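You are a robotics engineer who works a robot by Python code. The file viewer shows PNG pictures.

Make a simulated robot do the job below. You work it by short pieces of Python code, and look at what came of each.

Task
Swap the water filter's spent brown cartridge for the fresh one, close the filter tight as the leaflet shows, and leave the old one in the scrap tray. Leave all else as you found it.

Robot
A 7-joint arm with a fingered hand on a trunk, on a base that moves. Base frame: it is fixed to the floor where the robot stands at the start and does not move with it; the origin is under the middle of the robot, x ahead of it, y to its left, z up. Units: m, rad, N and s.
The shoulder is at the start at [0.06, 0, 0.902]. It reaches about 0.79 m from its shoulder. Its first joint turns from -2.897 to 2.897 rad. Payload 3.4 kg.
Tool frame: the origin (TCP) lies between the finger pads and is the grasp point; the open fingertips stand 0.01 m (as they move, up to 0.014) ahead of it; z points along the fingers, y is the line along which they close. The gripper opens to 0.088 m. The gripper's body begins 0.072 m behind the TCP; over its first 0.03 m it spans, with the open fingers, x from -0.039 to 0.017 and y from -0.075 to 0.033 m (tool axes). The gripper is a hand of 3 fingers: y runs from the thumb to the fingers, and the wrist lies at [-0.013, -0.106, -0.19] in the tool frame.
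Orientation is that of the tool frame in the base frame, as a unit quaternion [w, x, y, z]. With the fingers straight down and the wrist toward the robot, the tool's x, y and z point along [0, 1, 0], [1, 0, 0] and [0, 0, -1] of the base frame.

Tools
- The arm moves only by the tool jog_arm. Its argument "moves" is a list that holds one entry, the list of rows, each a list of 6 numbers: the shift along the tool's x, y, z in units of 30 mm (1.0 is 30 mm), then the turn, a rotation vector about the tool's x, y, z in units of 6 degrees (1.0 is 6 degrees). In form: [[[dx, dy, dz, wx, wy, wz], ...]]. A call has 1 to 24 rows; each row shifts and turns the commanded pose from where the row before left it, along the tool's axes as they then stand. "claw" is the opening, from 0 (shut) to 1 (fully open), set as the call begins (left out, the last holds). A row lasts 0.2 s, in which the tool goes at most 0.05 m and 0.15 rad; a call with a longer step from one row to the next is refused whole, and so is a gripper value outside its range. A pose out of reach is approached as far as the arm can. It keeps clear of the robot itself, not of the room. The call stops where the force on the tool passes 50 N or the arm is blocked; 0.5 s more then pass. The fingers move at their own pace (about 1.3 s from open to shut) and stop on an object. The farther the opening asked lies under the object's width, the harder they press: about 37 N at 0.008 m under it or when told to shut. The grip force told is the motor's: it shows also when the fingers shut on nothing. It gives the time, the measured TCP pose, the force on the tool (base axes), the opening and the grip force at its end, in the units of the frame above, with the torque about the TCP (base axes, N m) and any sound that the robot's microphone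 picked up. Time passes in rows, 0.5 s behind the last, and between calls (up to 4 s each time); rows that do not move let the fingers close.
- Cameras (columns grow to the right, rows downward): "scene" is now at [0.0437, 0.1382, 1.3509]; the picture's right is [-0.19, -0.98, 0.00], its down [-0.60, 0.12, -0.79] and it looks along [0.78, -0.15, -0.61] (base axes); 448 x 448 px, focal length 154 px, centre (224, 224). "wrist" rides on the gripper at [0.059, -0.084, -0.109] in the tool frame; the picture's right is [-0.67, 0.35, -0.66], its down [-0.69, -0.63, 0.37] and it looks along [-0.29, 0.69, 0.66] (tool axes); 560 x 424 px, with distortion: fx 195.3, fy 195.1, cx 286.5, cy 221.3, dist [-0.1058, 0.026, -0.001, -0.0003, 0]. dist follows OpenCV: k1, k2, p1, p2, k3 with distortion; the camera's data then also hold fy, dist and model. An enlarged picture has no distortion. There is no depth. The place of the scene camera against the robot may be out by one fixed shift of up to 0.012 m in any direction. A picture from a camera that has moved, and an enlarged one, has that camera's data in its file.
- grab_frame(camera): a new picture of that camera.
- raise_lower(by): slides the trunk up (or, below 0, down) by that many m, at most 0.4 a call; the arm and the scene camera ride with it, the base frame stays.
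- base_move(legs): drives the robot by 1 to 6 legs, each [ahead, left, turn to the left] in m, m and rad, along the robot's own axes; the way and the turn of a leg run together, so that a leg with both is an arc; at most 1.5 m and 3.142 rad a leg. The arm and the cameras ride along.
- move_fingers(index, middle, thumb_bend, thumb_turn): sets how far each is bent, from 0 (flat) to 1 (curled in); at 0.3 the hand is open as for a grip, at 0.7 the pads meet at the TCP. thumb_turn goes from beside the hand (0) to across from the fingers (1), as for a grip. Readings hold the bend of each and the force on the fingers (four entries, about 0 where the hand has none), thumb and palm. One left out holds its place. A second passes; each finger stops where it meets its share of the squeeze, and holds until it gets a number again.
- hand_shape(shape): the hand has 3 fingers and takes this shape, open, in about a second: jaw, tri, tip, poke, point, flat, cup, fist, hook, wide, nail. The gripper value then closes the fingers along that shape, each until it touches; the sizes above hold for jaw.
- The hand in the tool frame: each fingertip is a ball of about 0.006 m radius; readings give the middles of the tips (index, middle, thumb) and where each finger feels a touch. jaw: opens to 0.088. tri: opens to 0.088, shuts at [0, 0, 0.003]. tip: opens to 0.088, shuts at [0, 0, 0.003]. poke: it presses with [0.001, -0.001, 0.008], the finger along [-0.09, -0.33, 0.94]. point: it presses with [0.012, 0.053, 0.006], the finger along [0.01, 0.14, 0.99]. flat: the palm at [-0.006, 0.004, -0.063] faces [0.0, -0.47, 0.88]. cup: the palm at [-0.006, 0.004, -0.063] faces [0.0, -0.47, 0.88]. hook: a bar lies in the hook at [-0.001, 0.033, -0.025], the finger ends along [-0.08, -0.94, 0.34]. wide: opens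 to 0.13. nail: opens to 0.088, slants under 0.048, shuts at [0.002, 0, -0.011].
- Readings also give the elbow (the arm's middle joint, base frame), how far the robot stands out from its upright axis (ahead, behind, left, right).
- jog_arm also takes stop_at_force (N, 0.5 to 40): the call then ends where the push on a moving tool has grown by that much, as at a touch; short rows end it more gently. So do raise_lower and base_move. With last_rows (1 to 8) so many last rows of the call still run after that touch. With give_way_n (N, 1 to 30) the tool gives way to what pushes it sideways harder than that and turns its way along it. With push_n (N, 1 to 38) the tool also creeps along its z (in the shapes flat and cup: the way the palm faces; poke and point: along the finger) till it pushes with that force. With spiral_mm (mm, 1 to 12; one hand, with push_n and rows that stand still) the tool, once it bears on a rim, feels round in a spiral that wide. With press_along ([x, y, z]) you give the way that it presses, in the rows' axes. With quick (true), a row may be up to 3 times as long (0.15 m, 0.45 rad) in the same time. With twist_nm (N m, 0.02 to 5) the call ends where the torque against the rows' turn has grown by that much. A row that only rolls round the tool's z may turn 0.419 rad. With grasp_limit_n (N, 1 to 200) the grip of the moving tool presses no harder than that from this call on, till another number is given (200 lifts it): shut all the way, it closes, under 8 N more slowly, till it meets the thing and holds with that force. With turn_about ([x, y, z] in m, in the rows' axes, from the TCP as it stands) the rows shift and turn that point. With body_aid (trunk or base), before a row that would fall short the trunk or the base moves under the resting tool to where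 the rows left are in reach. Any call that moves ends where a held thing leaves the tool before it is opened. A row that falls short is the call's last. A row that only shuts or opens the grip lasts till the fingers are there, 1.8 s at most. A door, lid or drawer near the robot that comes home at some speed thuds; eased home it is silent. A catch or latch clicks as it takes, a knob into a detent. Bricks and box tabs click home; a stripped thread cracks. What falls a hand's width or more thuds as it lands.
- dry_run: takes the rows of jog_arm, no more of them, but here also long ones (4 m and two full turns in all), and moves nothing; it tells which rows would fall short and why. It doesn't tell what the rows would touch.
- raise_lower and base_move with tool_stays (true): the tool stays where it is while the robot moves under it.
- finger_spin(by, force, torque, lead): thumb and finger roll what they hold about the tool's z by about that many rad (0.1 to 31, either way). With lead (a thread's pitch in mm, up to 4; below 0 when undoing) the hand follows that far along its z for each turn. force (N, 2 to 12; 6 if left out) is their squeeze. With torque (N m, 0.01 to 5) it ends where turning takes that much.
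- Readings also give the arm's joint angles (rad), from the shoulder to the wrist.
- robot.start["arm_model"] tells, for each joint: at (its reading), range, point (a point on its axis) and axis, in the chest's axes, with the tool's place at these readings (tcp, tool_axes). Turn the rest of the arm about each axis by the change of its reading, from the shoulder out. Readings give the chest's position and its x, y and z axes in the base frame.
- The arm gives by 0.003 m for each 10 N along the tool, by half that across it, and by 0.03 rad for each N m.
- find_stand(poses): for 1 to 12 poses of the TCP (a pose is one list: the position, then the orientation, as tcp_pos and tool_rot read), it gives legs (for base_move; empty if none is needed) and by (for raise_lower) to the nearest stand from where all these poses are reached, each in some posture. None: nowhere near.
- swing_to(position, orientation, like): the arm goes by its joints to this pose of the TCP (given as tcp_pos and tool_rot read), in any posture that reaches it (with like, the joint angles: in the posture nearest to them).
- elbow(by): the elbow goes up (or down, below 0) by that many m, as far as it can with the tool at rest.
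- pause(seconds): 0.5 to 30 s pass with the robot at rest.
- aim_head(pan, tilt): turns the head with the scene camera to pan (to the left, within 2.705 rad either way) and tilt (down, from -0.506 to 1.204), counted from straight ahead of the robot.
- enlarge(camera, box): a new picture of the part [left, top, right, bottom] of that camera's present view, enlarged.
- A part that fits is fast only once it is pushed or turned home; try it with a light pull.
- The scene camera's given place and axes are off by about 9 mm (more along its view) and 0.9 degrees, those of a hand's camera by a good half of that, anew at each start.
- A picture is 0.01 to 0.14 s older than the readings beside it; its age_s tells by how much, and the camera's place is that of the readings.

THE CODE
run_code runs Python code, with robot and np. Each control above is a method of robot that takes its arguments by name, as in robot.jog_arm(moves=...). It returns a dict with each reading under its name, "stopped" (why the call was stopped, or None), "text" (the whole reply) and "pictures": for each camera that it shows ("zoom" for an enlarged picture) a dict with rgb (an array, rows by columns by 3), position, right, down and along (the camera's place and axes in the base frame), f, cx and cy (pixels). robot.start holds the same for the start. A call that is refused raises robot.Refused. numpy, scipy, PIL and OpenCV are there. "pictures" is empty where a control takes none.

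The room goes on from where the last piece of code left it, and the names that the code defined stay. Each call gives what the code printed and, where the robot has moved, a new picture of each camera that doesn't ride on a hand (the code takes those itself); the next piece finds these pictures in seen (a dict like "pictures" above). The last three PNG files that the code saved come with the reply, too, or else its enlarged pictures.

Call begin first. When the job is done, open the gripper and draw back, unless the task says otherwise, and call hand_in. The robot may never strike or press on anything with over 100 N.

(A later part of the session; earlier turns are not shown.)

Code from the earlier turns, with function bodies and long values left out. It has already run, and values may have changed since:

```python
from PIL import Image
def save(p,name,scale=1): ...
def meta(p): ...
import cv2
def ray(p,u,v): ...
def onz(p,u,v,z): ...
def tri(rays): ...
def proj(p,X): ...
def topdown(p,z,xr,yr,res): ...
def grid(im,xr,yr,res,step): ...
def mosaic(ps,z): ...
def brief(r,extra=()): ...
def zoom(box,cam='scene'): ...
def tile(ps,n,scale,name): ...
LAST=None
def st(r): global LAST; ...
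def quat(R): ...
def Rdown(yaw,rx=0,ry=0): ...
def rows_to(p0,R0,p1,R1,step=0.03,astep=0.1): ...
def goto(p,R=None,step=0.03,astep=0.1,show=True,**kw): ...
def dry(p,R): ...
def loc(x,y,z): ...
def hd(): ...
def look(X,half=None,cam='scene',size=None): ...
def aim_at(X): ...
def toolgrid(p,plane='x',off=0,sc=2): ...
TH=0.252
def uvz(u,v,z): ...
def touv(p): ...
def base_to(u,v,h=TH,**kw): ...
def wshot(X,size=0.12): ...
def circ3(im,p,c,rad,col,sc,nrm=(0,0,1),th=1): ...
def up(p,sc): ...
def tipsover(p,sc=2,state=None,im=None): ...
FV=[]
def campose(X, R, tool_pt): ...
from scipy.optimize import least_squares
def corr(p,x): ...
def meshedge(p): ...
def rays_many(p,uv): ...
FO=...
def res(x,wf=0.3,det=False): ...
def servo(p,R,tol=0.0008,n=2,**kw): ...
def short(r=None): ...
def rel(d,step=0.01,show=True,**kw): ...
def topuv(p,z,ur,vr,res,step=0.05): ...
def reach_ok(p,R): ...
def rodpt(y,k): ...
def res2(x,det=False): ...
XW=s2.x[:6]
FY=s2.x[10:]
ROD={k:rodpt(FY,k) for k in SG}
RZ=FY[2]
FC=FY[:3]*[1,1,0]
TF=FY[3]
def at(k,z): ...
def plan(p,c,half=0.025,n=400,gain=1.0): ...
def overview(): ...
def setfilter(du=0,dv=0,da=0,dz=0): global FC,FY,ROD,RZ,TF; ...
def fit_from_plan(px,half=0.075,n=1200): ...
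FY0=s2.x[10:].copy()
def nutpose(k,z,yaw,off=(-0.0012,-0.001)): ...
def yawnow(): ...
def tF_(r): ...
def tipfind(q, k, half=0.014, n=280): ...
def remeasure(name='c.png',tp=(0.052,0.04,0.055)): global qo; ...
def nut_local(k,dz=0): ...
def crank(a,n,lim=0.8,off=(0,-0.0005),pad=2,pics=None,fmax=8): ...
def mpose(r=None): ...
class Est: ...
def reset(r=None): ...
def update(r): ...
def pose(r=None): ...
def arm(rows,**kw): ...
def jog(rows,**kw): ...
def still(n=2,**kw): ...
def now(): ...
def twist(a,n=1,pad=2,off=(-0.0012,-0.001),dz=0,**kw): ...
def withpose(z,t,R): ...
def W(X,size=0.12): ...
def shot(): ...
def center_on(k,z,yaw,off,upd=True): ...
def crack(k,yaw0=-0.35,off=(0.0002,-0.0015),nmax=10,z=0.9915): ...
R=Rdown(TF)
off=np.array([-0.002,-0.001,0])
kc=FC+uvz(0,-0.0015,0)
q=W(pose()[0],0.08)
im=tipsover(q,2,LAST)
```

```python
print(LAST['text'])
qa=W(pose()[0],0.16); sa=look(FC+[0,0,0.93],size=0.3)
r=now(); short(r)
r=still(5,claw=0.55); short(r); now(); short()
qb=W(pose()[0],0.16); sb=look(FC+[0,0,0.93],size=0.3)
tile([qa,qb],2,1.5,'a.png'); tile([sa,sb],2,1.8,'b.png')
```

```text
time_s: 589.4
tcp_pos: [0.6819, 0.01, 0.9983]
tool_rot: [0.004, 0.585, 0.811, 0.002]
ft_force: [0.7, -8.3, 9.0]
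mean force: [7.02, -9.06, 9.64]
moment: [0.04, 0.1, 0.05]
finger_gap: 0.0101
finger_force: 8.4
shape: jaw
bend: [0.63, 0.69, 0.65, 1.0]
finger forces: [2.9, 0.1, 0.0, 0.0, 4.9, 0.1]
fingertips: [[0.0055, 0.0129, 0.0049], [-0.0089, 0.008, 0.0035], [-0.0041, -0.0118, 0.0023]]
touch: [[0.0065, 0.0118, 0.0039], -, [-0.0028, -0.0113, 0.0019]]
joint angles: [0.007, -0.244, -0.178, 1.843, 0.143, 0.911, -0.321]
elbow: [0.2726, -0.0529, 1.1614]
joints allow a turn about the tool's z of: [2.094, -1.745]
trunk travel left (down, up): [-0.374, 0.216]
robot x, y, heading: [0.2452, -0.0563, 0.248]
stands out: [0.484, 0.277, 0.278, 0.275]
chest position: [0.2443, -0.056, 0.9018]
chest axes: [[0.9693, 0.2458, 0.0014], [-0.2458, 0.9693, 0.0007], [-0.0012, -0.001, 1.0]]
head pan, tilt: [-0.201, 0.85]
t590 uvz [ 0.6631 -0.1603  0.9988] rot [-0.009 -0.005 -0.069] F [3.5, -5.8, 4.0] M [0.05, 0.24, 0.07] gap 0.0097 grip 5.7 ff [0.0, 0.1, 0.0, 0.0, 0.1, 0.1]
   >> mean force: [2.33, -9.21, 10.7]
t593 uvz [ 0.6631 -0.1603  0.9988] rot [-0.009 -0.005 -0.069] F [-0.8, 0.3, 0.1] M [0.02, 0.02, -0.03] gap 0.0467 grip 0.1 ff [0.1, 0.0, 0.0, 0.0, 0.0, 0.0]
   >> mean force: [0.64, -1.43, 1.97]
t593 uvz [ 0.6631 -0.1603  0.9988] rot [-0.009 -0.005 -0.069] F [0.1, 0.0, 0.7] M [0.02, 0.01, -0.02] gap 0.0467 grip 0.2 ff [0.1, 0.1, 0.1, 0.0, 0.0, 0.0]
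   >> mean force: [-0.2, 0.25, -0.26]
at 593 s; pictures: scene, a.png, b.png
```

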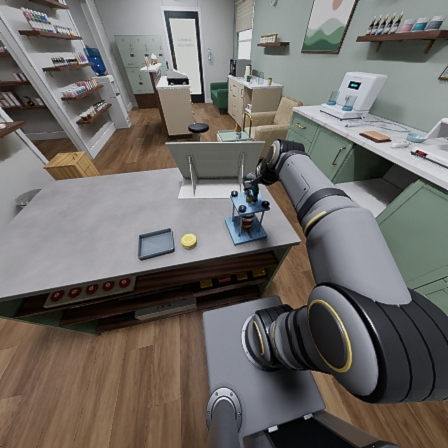

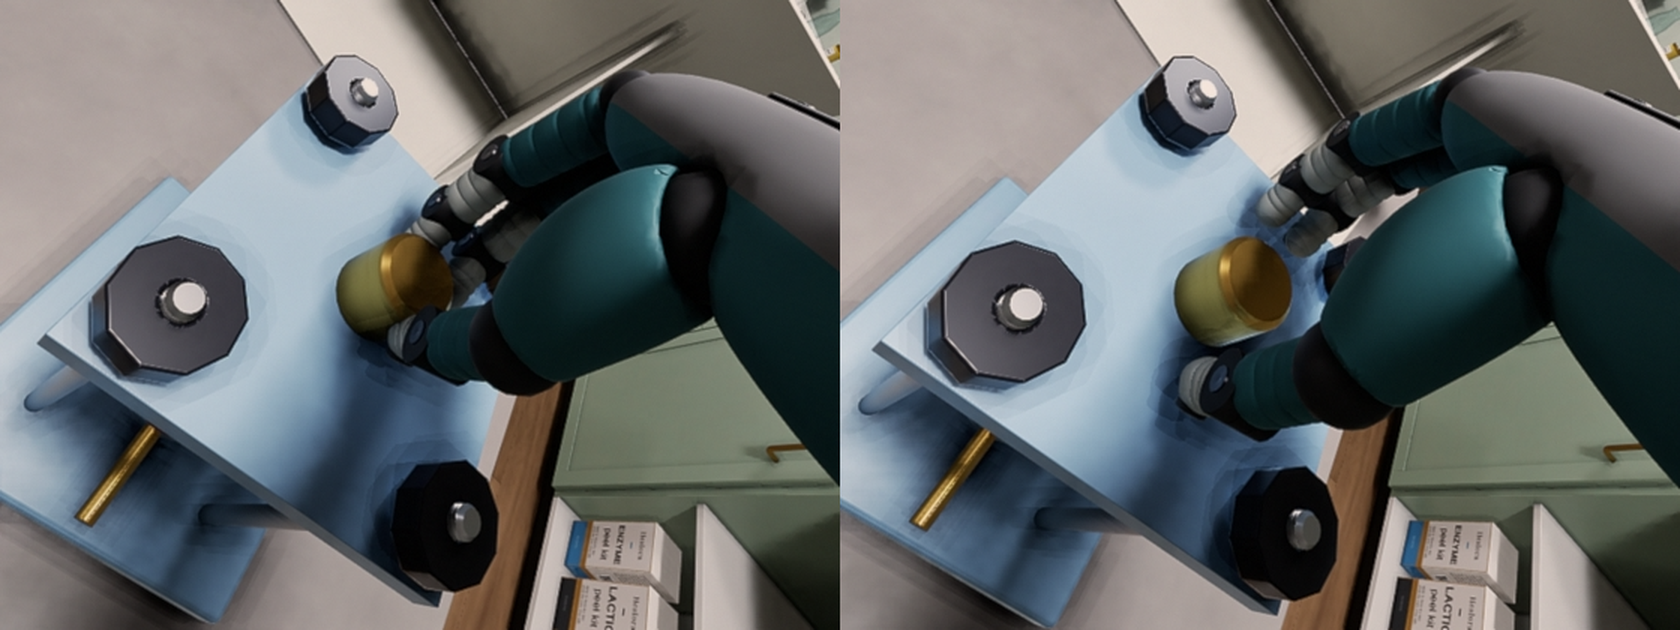

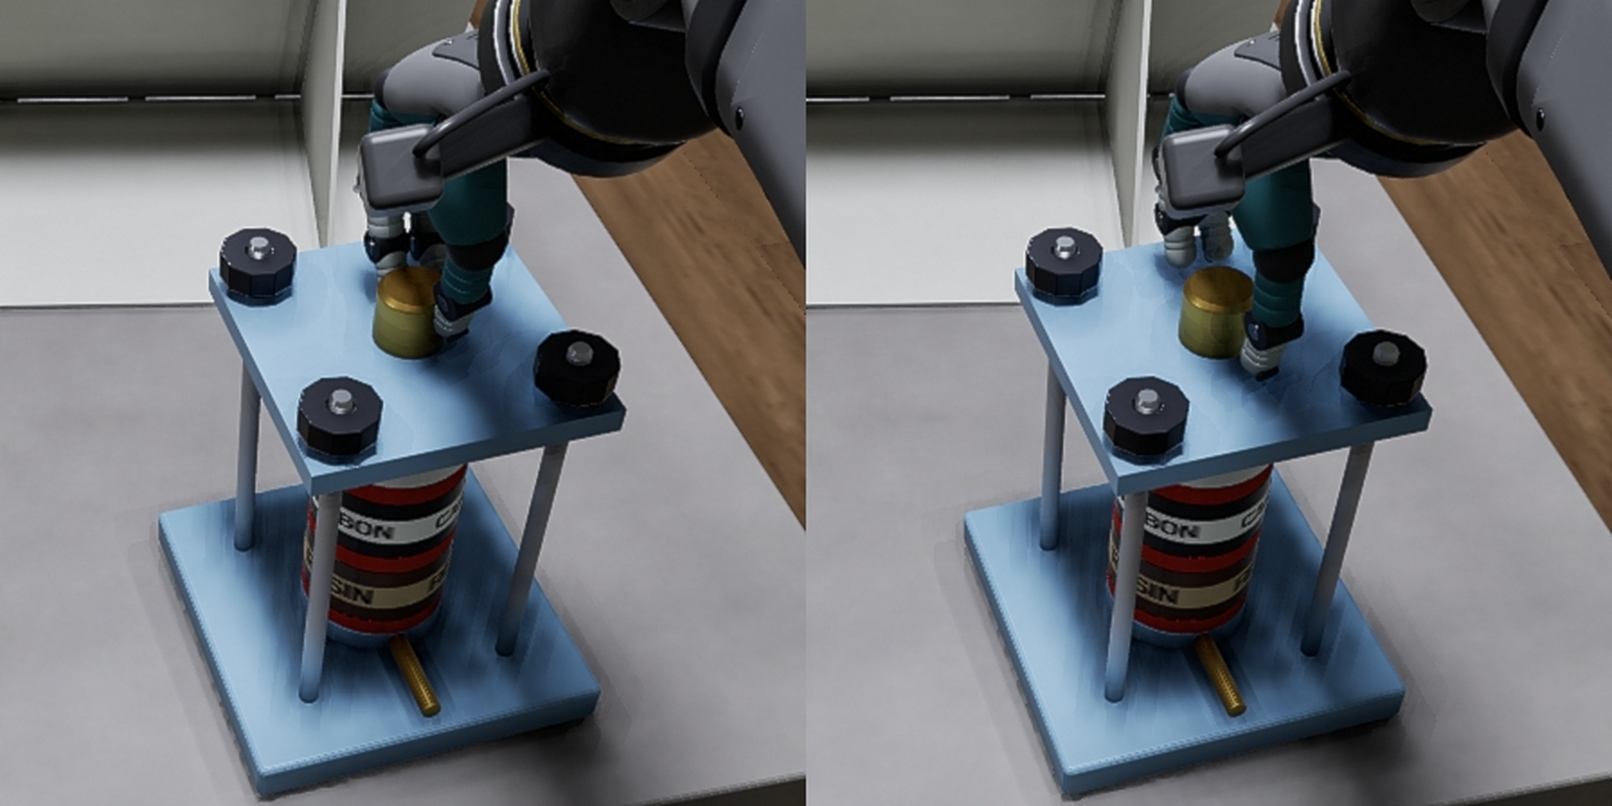

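```python
reset(); r=rel([0,0,0.01],show=True); now(); r=rel([0,0,0.01]); now(); short()
remeasure()
```

```text
(estimate reset) [ 0.0008  0.0036 -0.0039]
t594 uvz [ 0.6653 -0.155   1.0029] rot [-0.004 -0.005 -0.072] F [0.2, -0.4, -0.3] M [0.01, 0.02, 0.01] gap 0.0467 grip 0.1 ff [0.1, 0.0, 0.0, 0.0, 0.0, 0.1]
t595 uvz [ 0.6651 -0.1553  1.0135] rot [-0.002 -0.003 -0.072] F [0.0, -1.0, -0.3] M [0.01, -0.02, -0.01] gap 0.0467 grip 0.0 ff [0.1, 0.0, 0.1, 0.0, 0.0, 0.0]
t596 uvz [ 0.6651 -0.1553  1.0135] rot [-0.002 -0.003 -0.072] F [-0.8, 0.5, -0.2] M [0.0, 0.01, 0.01] gap 0.0467 grip 0.0 ff [0.0, 0.0, 0.0, 0.1, 0.0, 0.1]
   >> mean force: [0.02, -0.17, -0.15]
resid mm 0.16 shift [-0.0008  0.0005  0.    ] -0.005
filter [ 0.6618 -0.1548  0.9973] 0.32020175059633954
from start [-0.016  0.02   0.   ] 4.2
at 598 s; pictures: scene, c.png
```

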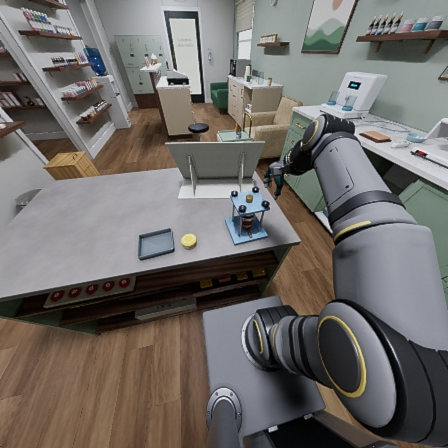

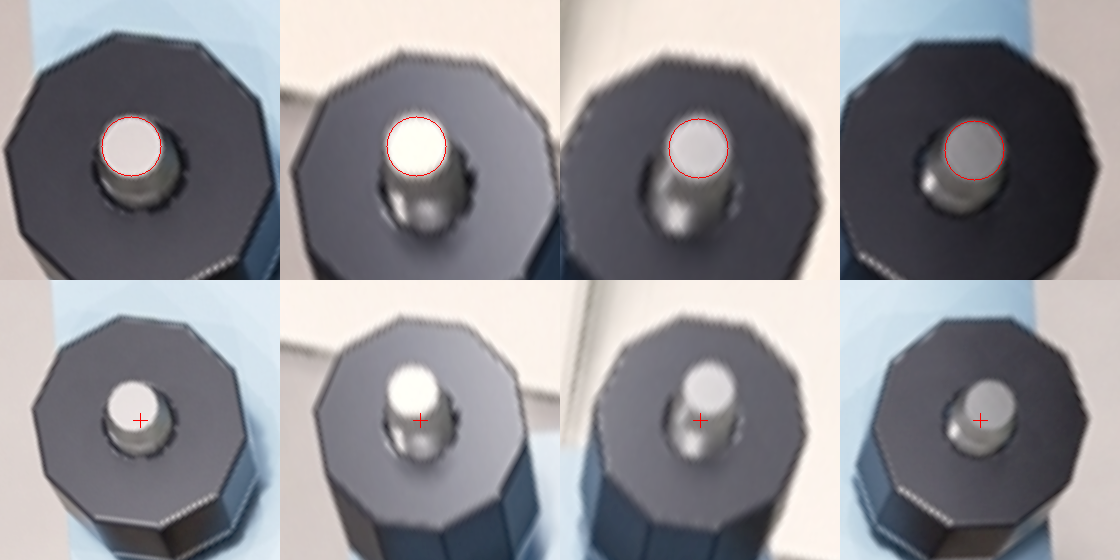

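```python
still(4,claw=1.0,grasp_limit_n=200)
CAL=[]
plan_=[('NL',0,0,0,[0,0,0.025]),('NL',0.8,0,0,[0,0,0.025]),('NL',-0.7,0,0,[0,0,0.025]),('FL',0,0,0,[0,0,0.025]),('FR',0,0,0,[0,0,0.025]),('FR',0.8,0,0,[0,0,0.025]),('NR',-0.6,0,0,[0,0,0.025]),('NR',0,0,0,[0,0,0.025]),
('K',0,0,0,[0.05,0.04,0.05]),('K',0,0.25,0,[0.03,0.02,0.06]),('K',0,-0.3,0,[0.03,0.04,0.04]),('K',0,0,0.4,[0.05,0.02,0.03]),('K',0,0,-0.4,[0.02,0.02,0.06]),('K',0.5,0,0,[0.04,0.03,0.04]),('K',-0.5,0,0,[0.04,0.03,0.04]),('K',0,0,0,[0.02,0.08,0.04])]
for k,yaw,rx,ry,tp in plan_:
    R=Rdown(TH+yaw,rx,ry); p=campose(ROD[k],R,tp); p[2]=max(p[2],1.022+0.05*abs(rx))
    if not reach_ok(p,R): continue
    r=goto(p+[0,0,0.004],R,show=False)
    if r['stopped']: short(r); break
    rel([0,0,-0.002],show=False); rel([0,0,-0.002],show=False); now()
    vs={}
    full=robot.grab_frame(camera='wrist')['pictures']['wrist']
    for kk in ['NL','FL','FR','NR']:
        c=proj(full,ROD[kk])
        if 60<c[0]<500 and 50<c[1]<374: vs[kk]=W(ROD[kk],0.05)
    CAL.append(vs)
print([list(v) for v in CAL])
ims=[];DET=[]
for i,vs in enumerate(CAL):
    for kk,q in vs.items():
        X,im=tipfind(q,kk,half=0.008,n=160); DET.append((i,kk,proj(q,X),X-ROD[kk])); im=im.copy(); cv2.putText(im,str(len(DET)-1),(2,14),0,0.5,(0,255,0),1); ims.append({'rgb':im})
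while len(ims)%10: ims.append({'rgb':np.zeros((160,160,3),np.uint8)})
tile(ims,10,1,'a.png')
```

```text
[['NL', 'FL', 'FR', 'NR'], ['NL', 'FL', 'FR', 'NR'], ['NL', 'FL', 'FR', 'NR'], ['FL', 'FR'], ['FL', 'FR'], ['NL', 'FL', 'FR', 'NR'], ['NL', 'FL', 'FR', 'NR'], ['NL', 'FL', 'FR', 'NR'], ['NL', 'FL', 'FR', 'NR'], ['NL', 'FL', 'FR', 'NR'], ['NL', 'FL', 'FR', 'NR'], ['NL', 'FL', 'FR', 'NR'], ['NL', 'FL', 'FR', 'NR'], ['NL', 'FL', 'FR', 'NR'], ['NL', 'FL', 'FR', 'NR'], ['NL', 'FL', 'FR', 'NR']]
at 659 s; pictures: scene, a.png
```

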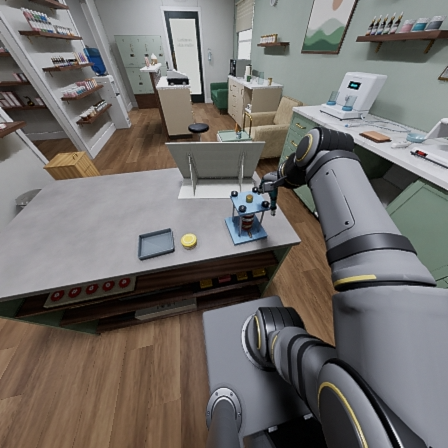

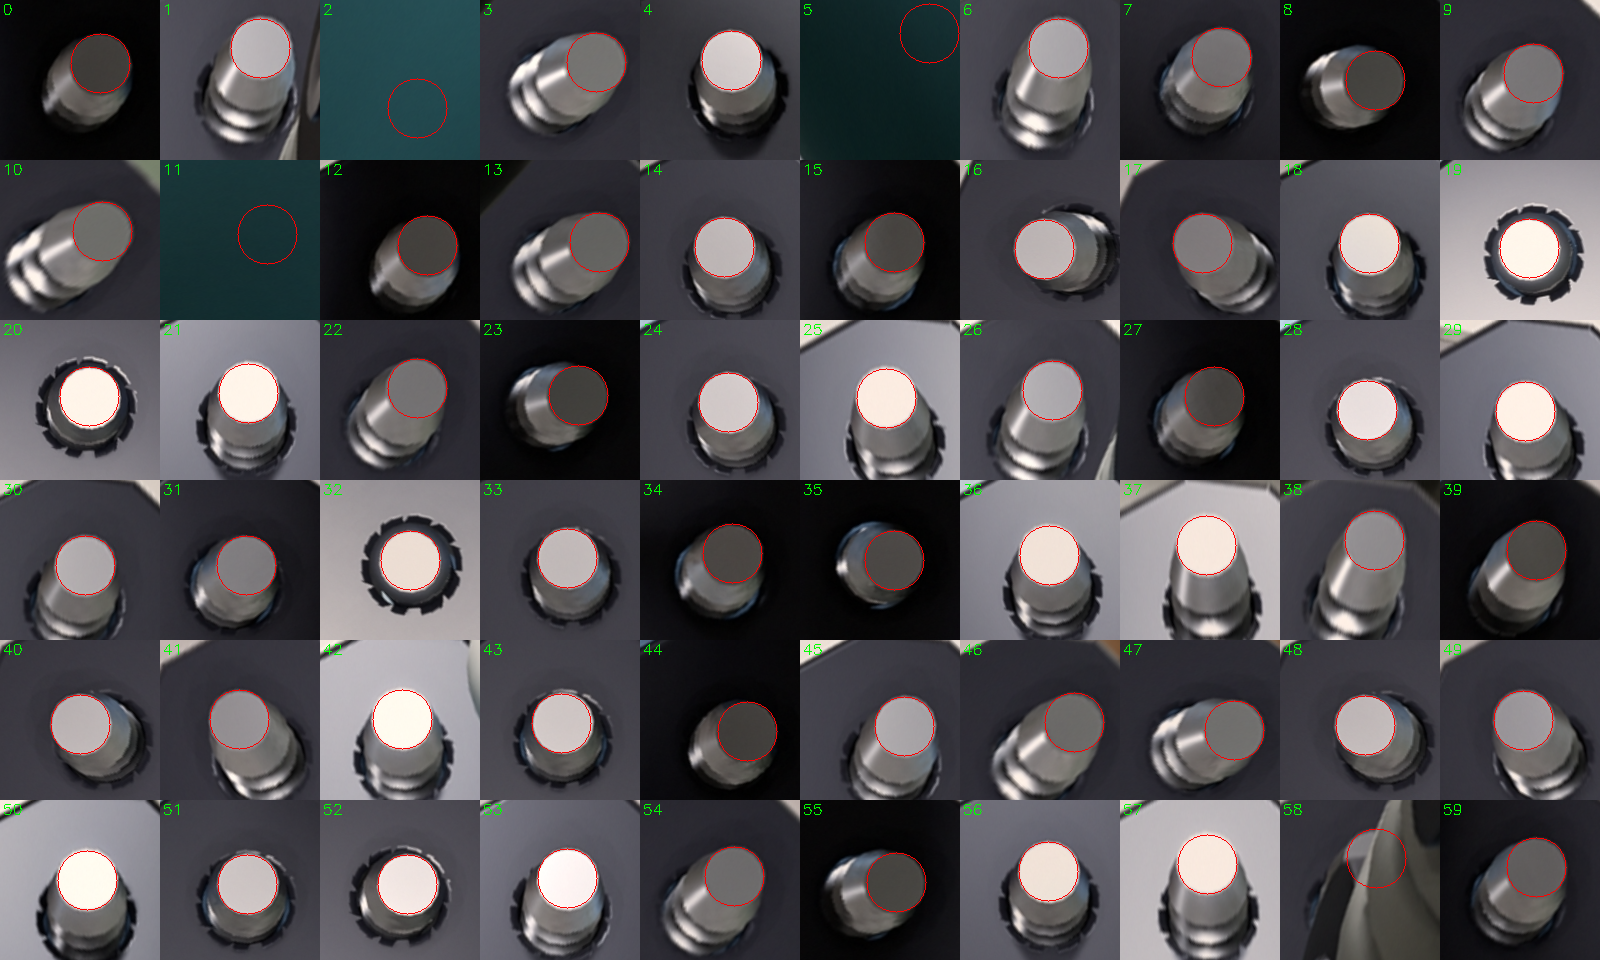

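```python
GOOD=[d for j,d in enumerate(DET) if j not in (2,5,11,58)]
def res3(x,det=False):
    y=np.r_[x[6:11],0.004]; out=[]; per={}
    for i,kk,uv,_ in GOOD:
        q=corr(CAL[i][kk]['raw'],x[:6]); X=rodpt(y,kk); e=(proj(q,X)-uv)/q['f']*((X-q['position'])@q['along'])*1000
        per.setdefault(i,[]).append(e)
    for i,ee in per.items():
        ee=np.array(ee); m=ee.mean(0); out+=[m/0.45,((ee-m)/0.25).ravel()]
        if det: print(i,m.round(2),np.abs(ee-m).max().round(2))
    out+=[x[:3]/0.005,x[3:6]/0.01]
    return np.concatenate(out)
s3=least_squares(res3,np.r_[XW,FY[:5]],x_scale=0.001); print(s3.x,'\nwas',XW,FY); res3(s3.x,True)
print('sd',np.sqrt(np.diag(np.linalg.inv(s3.jac.T@s3.jac))).round(4))
for i,f,uv in FO:
    p=FV[i]; t,R=mpose(p['state']); X=t+R.apply(p['state']['fingertips'][f]); q=corr(withpose(p,t,R),s3.x[:6])
    print(((proj(q,X)-np.array(uv)/1.5)/q['f']*((X-q['position'])@q['along'])*1000).round(1),end=' ')
```

```text
[-0.002   0.0031  0.0006 -0.0032 -0.0001  0.0092  0.6793  0.0143  0.9991  0.3168  0.042 ] 
was [-0.0024  0.0037 -0.0008 -0.0011  0.0013  0.0043] [0.6795 0.0151 0.9973 0.3202 0.0424 0.0041]
0 [-0.37  0.67] 0.26
1 [-0.31  0.34] 0.26
2 [0.54 0.15] 0.13
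3 [-0.12 -0.5 ] 0.06
4 [0.09 0.32] 0.15
5 [ 0.13 -0.05] 0.14
6 [-0.54  0.58] 0.24
7 [-0.05 -0.31] 0.13
8 [ 0.61 -0.43] 0.18
9 [-0.49  0.59] 0.16
10 [-0.02  0.03] 0.19
11 [ 0.13 -0.12] 0.15
12 [ 0.1  -1.21] 0.24
13 [ 0.34 -0.07] 0.1
14 [0.08 0.  ] 0.18
15 [-0.14  0.04] 0.07
sd [0.0006 0.0004 0.0006 0.0017 0.0015 0.0017 0.0003 0.0002 0.0006 0.0022 0.0001]
[ 0.1 -0.5] [-0.6 -1. ] [-0.5  0. ] [-0.1 -1.5] [-0. -1.] [ 0.5 -1. ] [0.2 0.2] [1.5 0.2]
at 659 s; pictures: none, as the robot has not moved
```

```python
XW=s3.x[:6]; FY=np.r_[s3.x[6:11],0.0041]; setfilter(); FY0[2]=FY[2]
NT=RZ-0.0035
R=Rdown(TF)
goto(FC+[0,0,1.03],R,show=False); still(3,claw=0.75); now()
goto(FC+[0,0,1.005],R,show=False); now()
for i in range(5): rel([0,0,-0.0015],show=False); now()
short(); print(LAST['fingertips'])
for i in range(14):
    r=arm([[0,0,0.0007/0.03,0,0,0]]+[[0]*6]*3); print('%.4f'%pose()[0][2],r['mean force'],r.get('touch'))
    if r['mean force'][2]>2.5: break
rel([0,0,0.03]);
```

```text
filter [ 0.6614 -0.1555  0.9991] 0.31681367159603224
t670 uvz [ 0.6615 -0.155   0.9976] rot [ 0.001 -0.    -0.066] F [0.4, 0.5, -0.3] M [0.03, 0.01, -0.03] gap 0.0646 grip 0.0 ff [0.0, 0.0, 0.1, 0.0, 0.0, 0.0]
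   >> mean force: [0.29, -0.16, 0.41]
[[0.0051, 0.0394, 0.0038], [-0.0084, 0.039, 0.0032], [0.0005, -0.0396, 0.0016]]
0.9968 [0.09, -0.26, -0.1] None
0.9961 [0.01, 0.43, -0.21] None
0.9956 [0.28, -0.09, -0.37] None
0.9949 [0.05, -0.47, -0.06] None
0.9942 [-0.48, -0.07, 0.07] None
0.9932 [0.28, 0.2, -0.39] None
0.9925 [0.05, 0.26, -0.13] None
0.9917 [-0.04, 0.18, -0.16] None
0.9910 [-0.09, 0.3, -0.23] None
0.9903 [0.15, 0.15, -0.08] None
0.9897 [0.07, 0.39, 1.15] None
0.9890 [0.44, 0.27, 2.21] None
0.9883 [0.24, 0.37, 2.57] None
t683 uvz [ 0.662  -0.1559  1.0181] rot [ 0.002 -0.001 -0.066] F [0.5, 0.4, 0.8] M [0.0, -0.02, 0.02] gap 0.0647 grip 0.1 ff [0.1, 0.0, 0.0, 0.0, 0.0, 0.0]
at 683 s; pictures: scene
```

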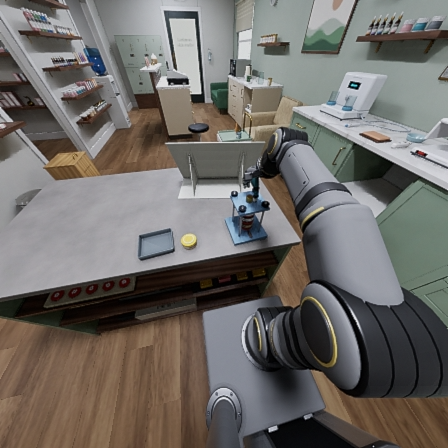

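```python
NM=NT-0.005
def sidepose(k,yaw,rho,back=0,z=None):
    R=Rdown(TH+yaw,0,rho); return at(k,z or NM)-R.apply([0,-0.0005,0.0025+back]),R
goto(uvz(0.69,-0.04,1.04),Rdown(TH),show=False)
st(robot.hand_shape(shape='tip')); still(4,claw=0.5)
for k,rho in [('FL',-1.2),('NL',-1.2),('FR',1.2)]:
    for yaw in [0,0.5]:
        p,R=sidepose(k,yaw,rho); print(k,yaw,reach_ok(p,R))
p,R=sidepose('FL',0.0,-1.2,back=0.07)
if reach_ok(p,R): goto(p,R,show=False); now(); short(); print(LAST['joint angles'],LAST['elbow'])
save(look(ROD['FL'],size=0.35),'a.png',2)
```

```text
FL 0 True
FL 0.5 True
NL 0 True
NL 0.5 True
FR 0 True
FR 0.5 True
t692 uvz [ 0.6997 -0.0421  1.0167] rot [ 0.001 -1.198 -0.002] F [-0.4, 0.0, -0.3] M [0.01, -0.02, 0.01] gap 0.0433 grip 0.0 ff [0.1, 0.0, 0.0, 0.0, 0.1, 0.0]
   >> mean force: [0.27, -0.22, -0.04]
[-0.23, 0.232, 0.501, 1.637, -1.382, 1.553, 0.504] [0.3711, 0.0144, 1.1502]
at 692 s; pictures: scene, a.png
```

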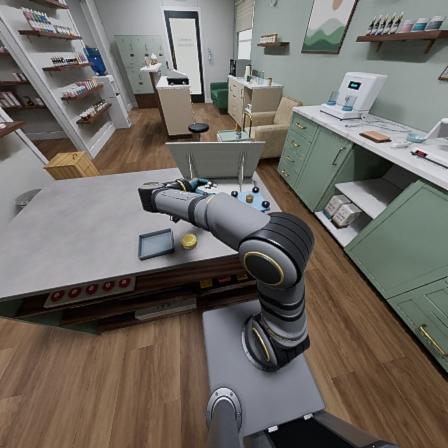

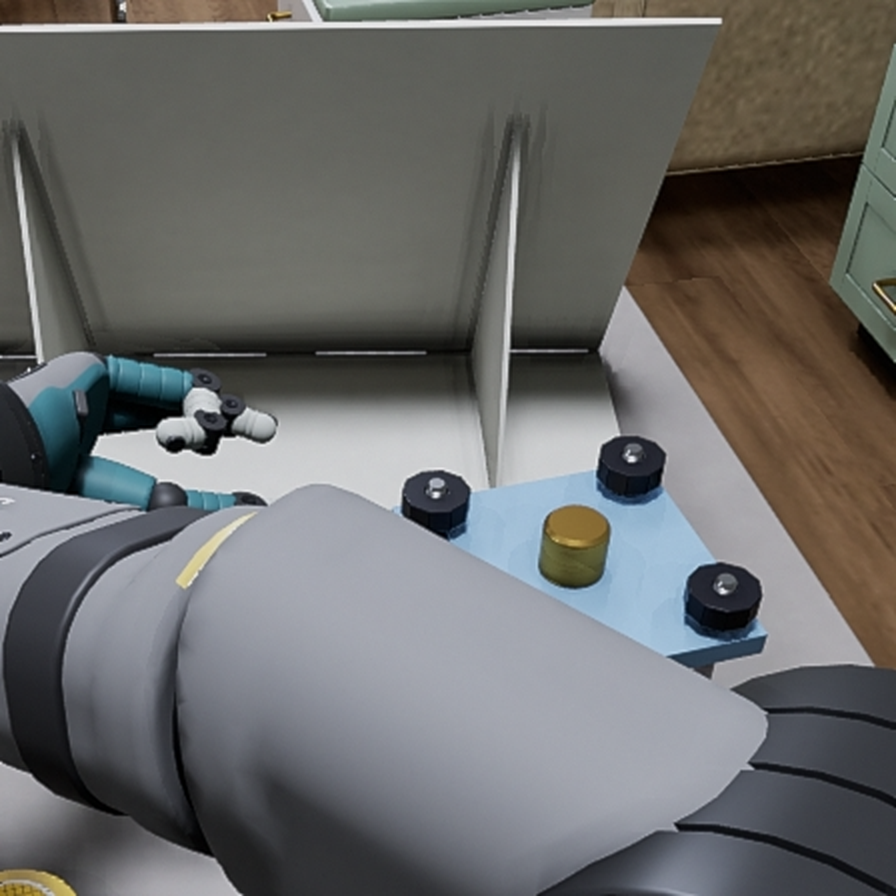

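```python
def nutover(q,k,sc=2,dz=0,tips=True,im=None):
    if im is None: im=up(q,sc)
    if tips:
        for f in q['state']['fingertips']:
            X=q['t']+q['R'].apply(f); n=X-q['position']; circ3(im,q,X,0.0055,(255,0,0),sc,n/np.linalg.norm(n))
    circ3(im,q,at(k,NT+dz),0.0137,(0,255,0),sc); circ3(im,q,at(k,NT-0.01+dz),0.0137,(255,255,0),sc); circ3(im,q,ROD[k],0.0031,(0,255,255),sc)
    return im
k='FL'
p,R=sidepose(k,0.0,-1.2,back=0.025); goto(p,R,step=0.01,stop_at_force=4,show=False); now()
q1=W(at(k,NM),0.07)
p,R=sidepose(k,0.0,-1.2); goto(p,R,step=0.005,stop_at_force=4,show=False); now(); goto(p,R,show=False); now(); short()
q2=W(at(k,NM),0.07)
Image.fromarray(np.hstack([nutover(q1,k,1.5),nutover(q2,k,1.5)])).save('a.png')
save(look(ROD[k],size=0.15),'b.png',2)
```

```text
t698 uvz [ 0.7011 -0.1085  0.9915] rot [ 0.  -1.2  0. ] F [0.2, 0.8, -0.5] M [0.0, -0.02, -0.02] gap 0.0433 grip 0.1 ff [0.0, 0.0, 0.2, 0.0, 0.0, 0.0]
   >> mean force: [-0.12, 0.01, -0.24]
at 698 s; pictures: scene, a.png, b.png
```

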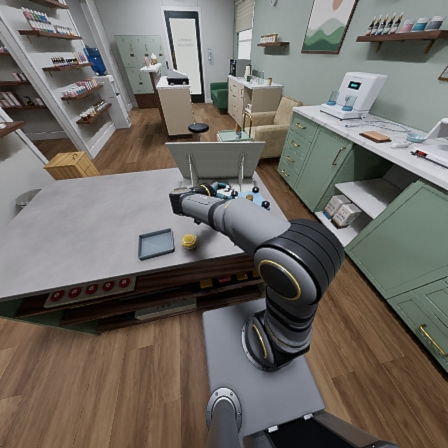

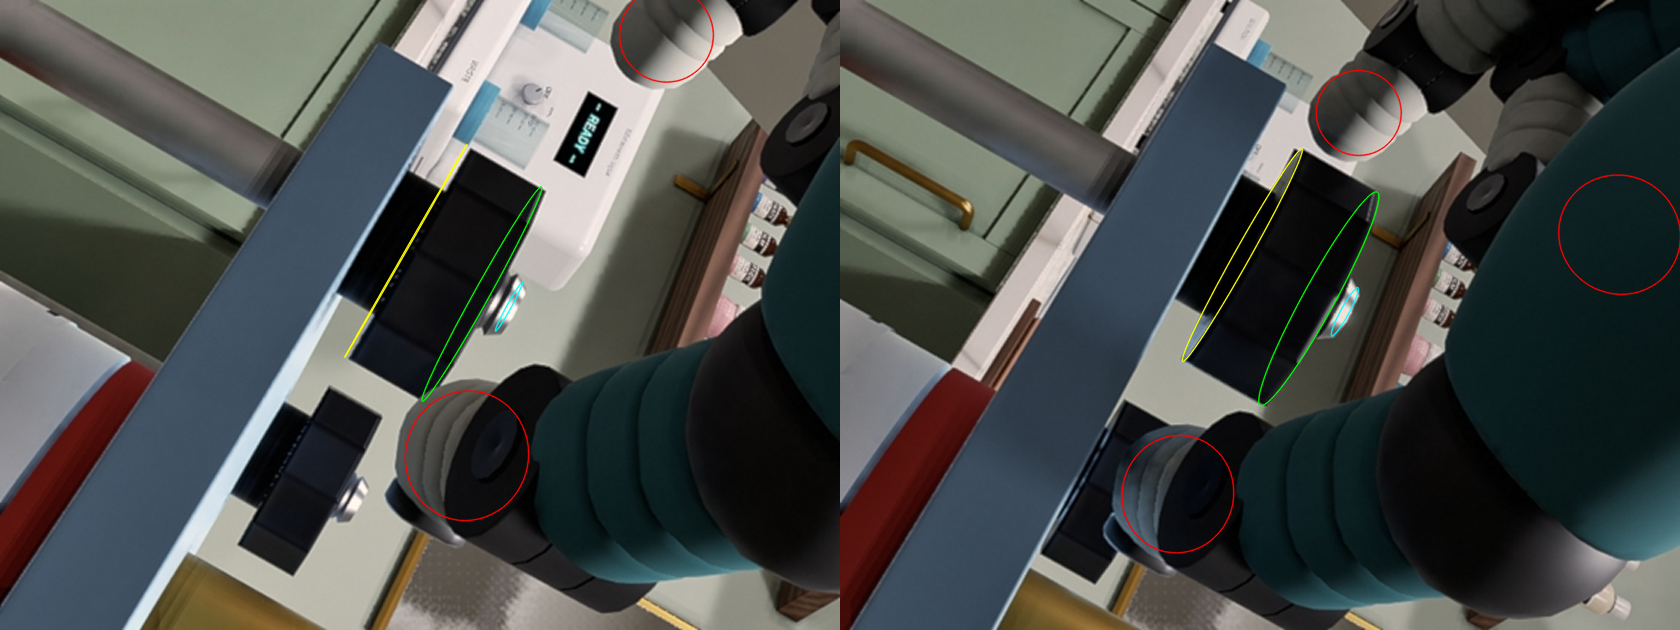

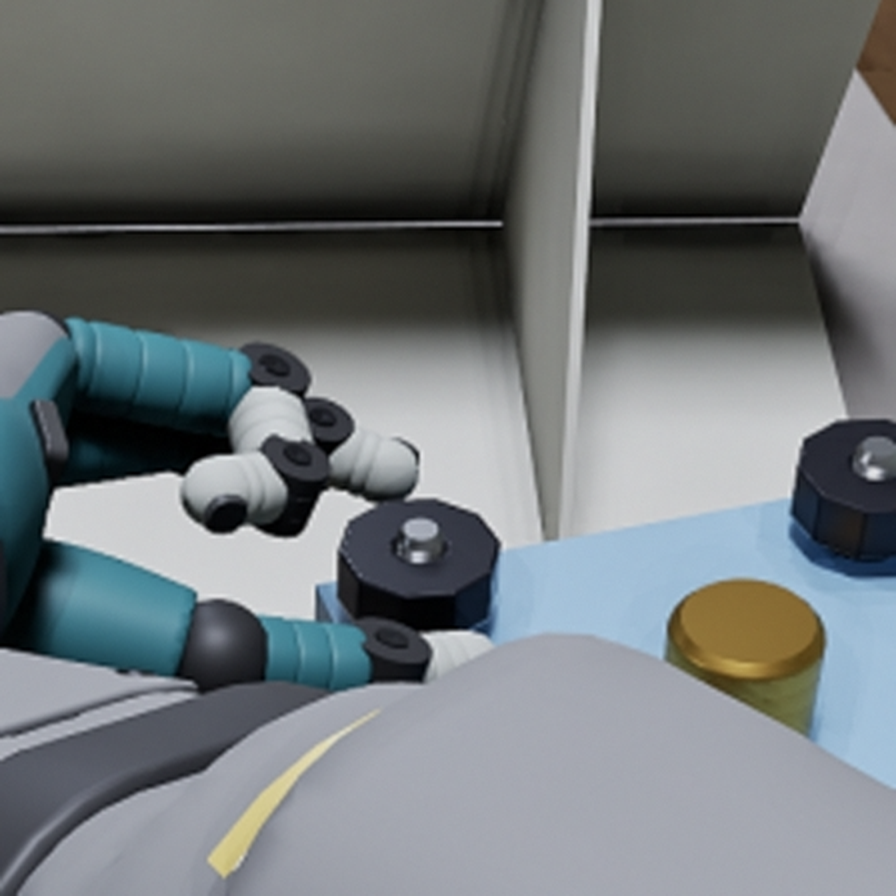

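```python
def vturn(a,c,pad=2,n=1,**kw):
    # turn about the vertical through the tool point c
    t,R=pose(); w=R.inv().apply([0,0,a/n])/np.radians(6)
    return arm([[0,0,0]+[float(x) for x in w]]*n+[[0]*6]*pad,turn_about=[float(x) for x in c],**kw)
def logline(r):
    print('M',r['moment'],'F',touv(np.array(r.get('mean force') or r['ft_force'])).round(1),'grip',r['finger_force'],'gap',r['finger_gap'],[r['finger forces'][i] for i in (0,1,4)],'tips',(np.array(r['fingertips'])[[0,2]]*1000).round(0).tolist(),r['stopped'] or '',r.get('sound',''))
def Fm(r=None): r=r or LAST; return np.array(r.get('mean force') or r['ft_force'])
CS=[0,-0.0005,0.0025]
logline(still(6,claw=0.12,grasp_limit_n=10)); logline(still(3))
if np.linalg.norm(Fm())<4:
    logline(still(10,claw=0.12,grasp_limit_n=200)); logline(still(3))
q1=W(at(k,NM),0.07)
Image.fromarray(nutover(q1,k,1.5)).save('a.png')
```

```text
M [-0.02, 0.01, 0.0] F [-0.5  0.   0. ] grip 10.4 gap 0.0237 [7.7, 0.0, 8.4] tips [[0.0, 15.0, 4.0], [0.0, -18.0, 2.0]]  
M [-0.01, -0.04, 0.0] F [-0.6 -0.1 -0. ] grip 10.0 gap 0.0237 [7.7, 0.0, 8.4] tips [[0.0, 15.0, 4.0], [0.0, -18.0, 2.0]]  
M [-0.01, 0.04, -0.07] F [-2.3 -0.1  0.1] grip 37.0 gap 0.0193 [31.5, 0.1, 34.1] tips [[0.0, 15.0, 4.0], [-0.0, -17.0, 2.0]]  
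M [-0.03, 0.0, -0.02] F [-2.7 -0.1 -0.4] grip 37.3 gap 0.0193 [31.3, 0.0, 34.1] tips [[0.0, 15.0, 4.0], [-0.0, -17.0, 2.0]]
at 703 s; pictures: scene, a.png
```

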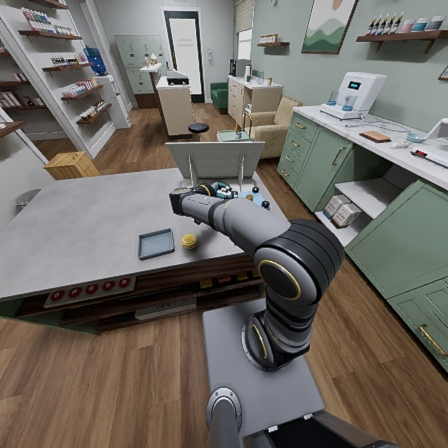

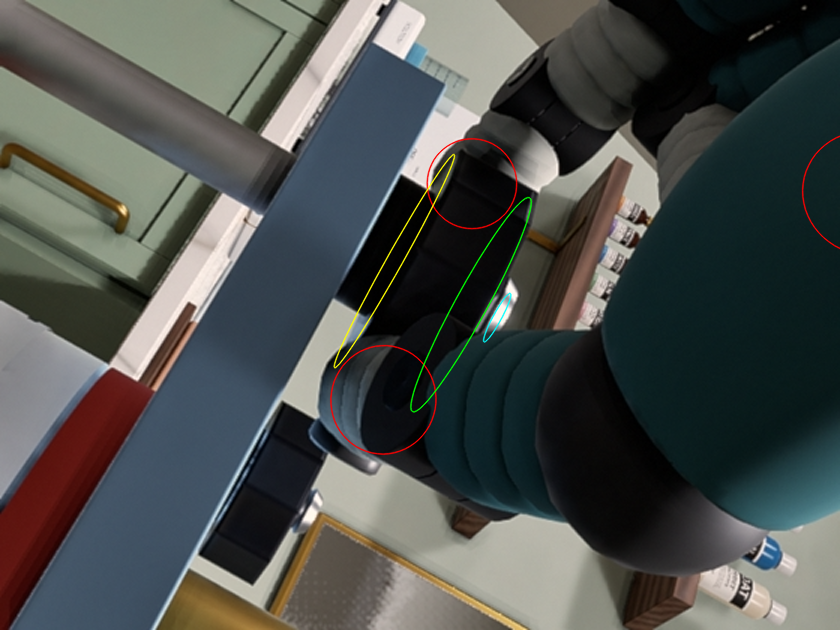

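```python
def side_crank(a=0.04,n=10,lim=0.8,fmax=7,stop_on_drop=True):
    peak=0
    for i in range(n):
        r=vturn(a,CS); logline(r); m=-r['moment'][2]*np.sign(a)
        if r['stopped'] or np.linalg.norm(Fm()[:2])>fmax or m>lim: break
        if stop_on_drop and peak>0.3 and m<peak-0.15: break
        peak=max(peak,m)
    return peak
print(side_crank())
q1=W(at(k,NM),0.07)
logline(still(5,claw=0.5)); now()
q2=W(at(k,NM),0.07)
Image.fromarray(np.hstack([nutover(q1,k,1.5),nutover(q2,k,1.5)])).save('a.png')
save(look(ROD[k],size=0.15),'b.png',2)
```

```text
M [-0.02, 0.07, -0.14] F [-1.   0.1 -0.1] grip 36.8 gap 0.0194 [33.4, 0.0, 34.7] tips [[0.0, 15.0, 4.0], [-0.0, -15.0, 3.0]]  
M [0.01, 0.06, -0.22] F [-1.7  0.4  0. ] grip 36.6 gap 0.0193 [33.4, 0.0, 35.1] tips [[-1.0, 17.0, 3.0], [-0.0, -15.0, 3.0]]  
M [-0.03, 0.1, -0.3] F [-3.   1.   0.3] grip 37.1 gap 0.0192 [33.4, 0.0, 36.5] tips [[-1.0, 17.0, 3.0], [1.0, -16.0, 2.0]]  
M [0.0, 0.02, -0.07] F [-2.9 -2.5  0.1] grip 37.2 gap 0.0191 [29.7, 0.0, 30.5] tips [[-1.0, 17.0, 3.0], [-0.0, -15.0, 2.0]]  
M [0.02, -0.03, -0.1] F [-1.8 -3.8  0.1] grip 37.5 gap 0.0189 [30.4, 0.1, 29.8] tips [[-1.0, 17.0, 3.0], [-0.0, -15.0, 2.0]]  
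M [-0.01, -0.06, -0.19] F [-2.2 -4.3 -0.3] grip 36.6 gap 0.0189 [30.6, 0.0, 30.3] tips [[-1.0, 17.0, 3.0], [0.0, -15.0, 2.0]]  
M [0.0, 0.01, -0.22] F [-1.1 -4.5  0.4] grip 36.8 gap 0.0189 [31.8, 0.0, 30.5] tips [[-1.0, 17.0, 3.0], [0.0, -14.0, 1.0]]  
M [-0.01, 0.0, -0.26] F [-0.6 -5.3  0.2] grip 37.0 gap 0.0194 [32.6, 0.1, 31.3] tips [[0.0, 16.0, 3.0], [0.0, -14.0, 1.0]]  
M [-0.01, -0.03, -0.32] F [ 1.  -6.7  0.5] grip 37.3 gap 0.0193 [34.8, 0.1, 31.5] tips [[0.0, 17.0, 3.0], [0.0, -14.0, 1.0]]  
   (estimate reset) [ 0.0009 -0.0054 -0.0003]
M [0.0, 0.02, -0.37] F [ 1.5 -7.2  0.7] grip 37.4 gap 0.0194 [35.7, 0.0, 32.0] tips [[0.0, 17.0, 3.0], [0.0, -14.0, 1.0]]  
0.32
M [0.02, 0.0, 0.0] F [ 0.3 -0.5  0.3] grip 0.1 gap 0.0443 [0.0, 0.0, 0.1] tips [[0.0, 28.0, 4.0], [-1.0, -29.0, 3.0]]
at 714 s; pictures: scene, a.png, b.png
```

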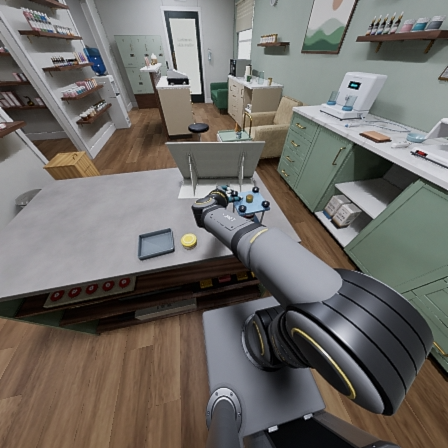

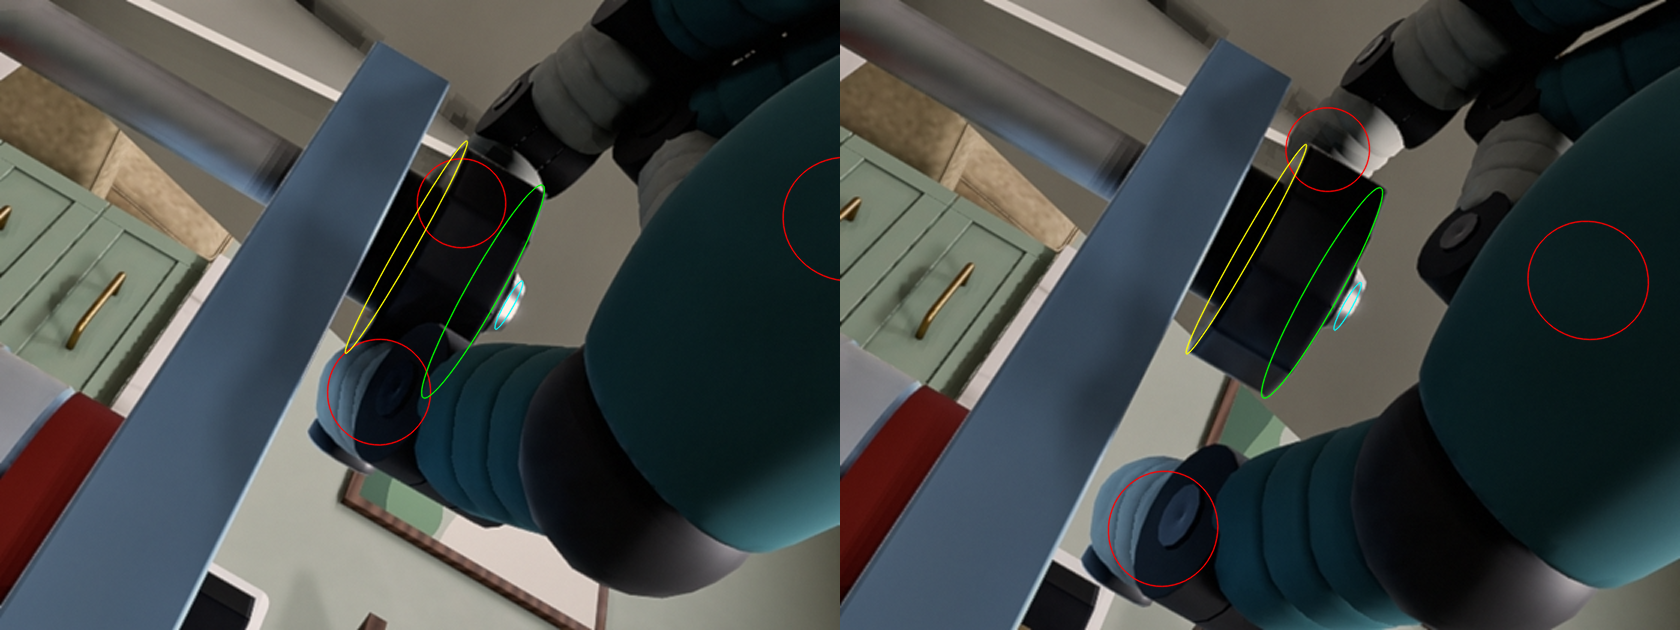

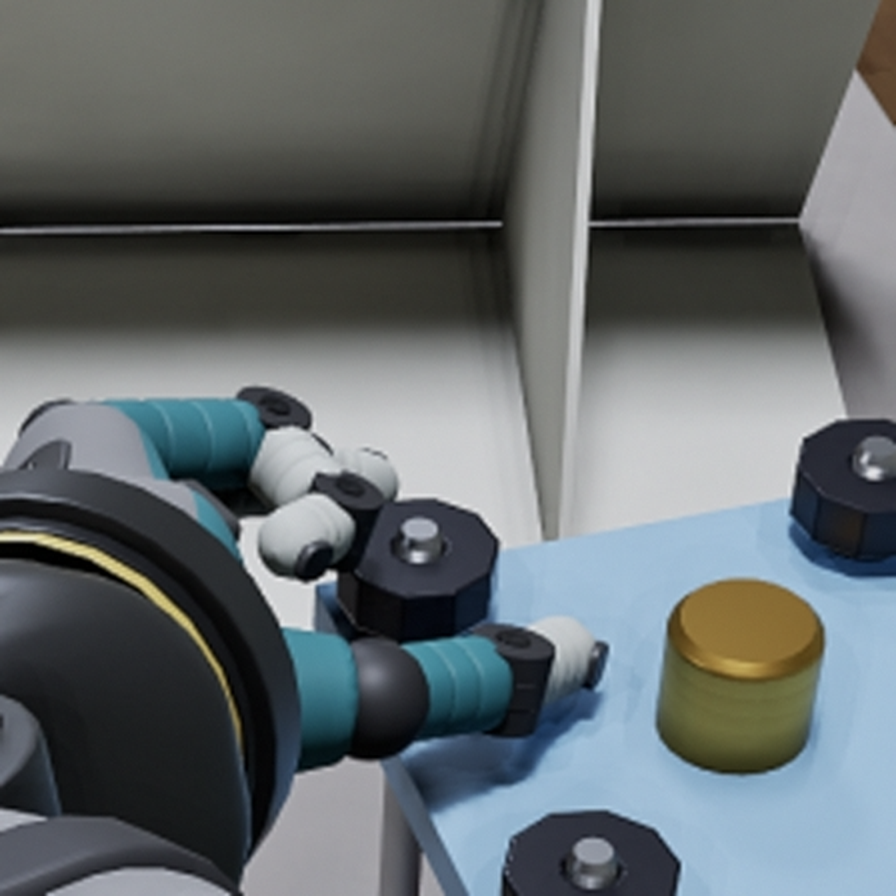

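```python
def side_once(k,yaw0,rho,a=0.36,n=3,cap=0.85,name='a.png'):
    p,R=sidepose(k,yaw0,rho); r=goto(p,R,step=0.005,astep=0.06,show=False); now(); goto(p,R,show=False); now()
    q0=W(at(k,NM),0.07); s0=look(ROD[k],size=0.15)
    logline(still(6,claw=0.12,grasp_limit_n=10))
    if np.linalg.norm(Fm())<4:
        logline(still(8,claw=0.12,grasp_limit_n=200))
        if np.linalg.norm(Fm())<5:
            r=vturn(a,CS,pad=0,n=n,twist_nm=cap); logline(r)
    q1=W(at(k,NM),0.07)
    logline(still(5,claw=0.5)); now()
    q2=W(at(k,NM),0.07)
    Image.fromarray(np.hstack([nutover(q,k,1.1) for q in (q0,q1,q2)])).save(name)
    tile([s0,look(ROD[k],size=0.15)],2,1.6,'b.png')
rel([0,0,0.001],show=False); now(); rel([0,0,-0.001],show=False); now()
side_once('FL',-0.13,-1.2)
```

```text
M [-0.03, 0.0, 0.04] F [ 0.  -0.4  0.1] grip 9.9 gap 0.0237 [8.8, 0.1, 8.6] tips [[-0.0, 16.0, 3.0], [0.0, -17.0, 2.0]]  
M [0.0, 0.0, 0.05] F [-1.2 -1.1  0. ] grip 32.7 gap 0.0174 [31.0, 0.1, 32.6] tips [[-0.0, 16.0, 3.0], [-1.0, -17.0, 2.0]]  
M [-0.03, 0.05, -0.11] F [-4.1  3.6  0. ] grip 29.0 gap 0.0169 [24.4, 0.1, 29.7] tips [[-0.0, 15.0, 3.0], [2.0, -15.0, 2.0]]  
M [-0.01, -0.03, 0.02] F [-0.1  0.3 -0.2] grip 0.1 gap 0.0445 [0.0, 0.0, 0.0] tips [[0.0, 28.0, 4.0], [-0.0, -29.0, 2.0]]
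at 729 s; pictures: scene, a.png, b.png
```

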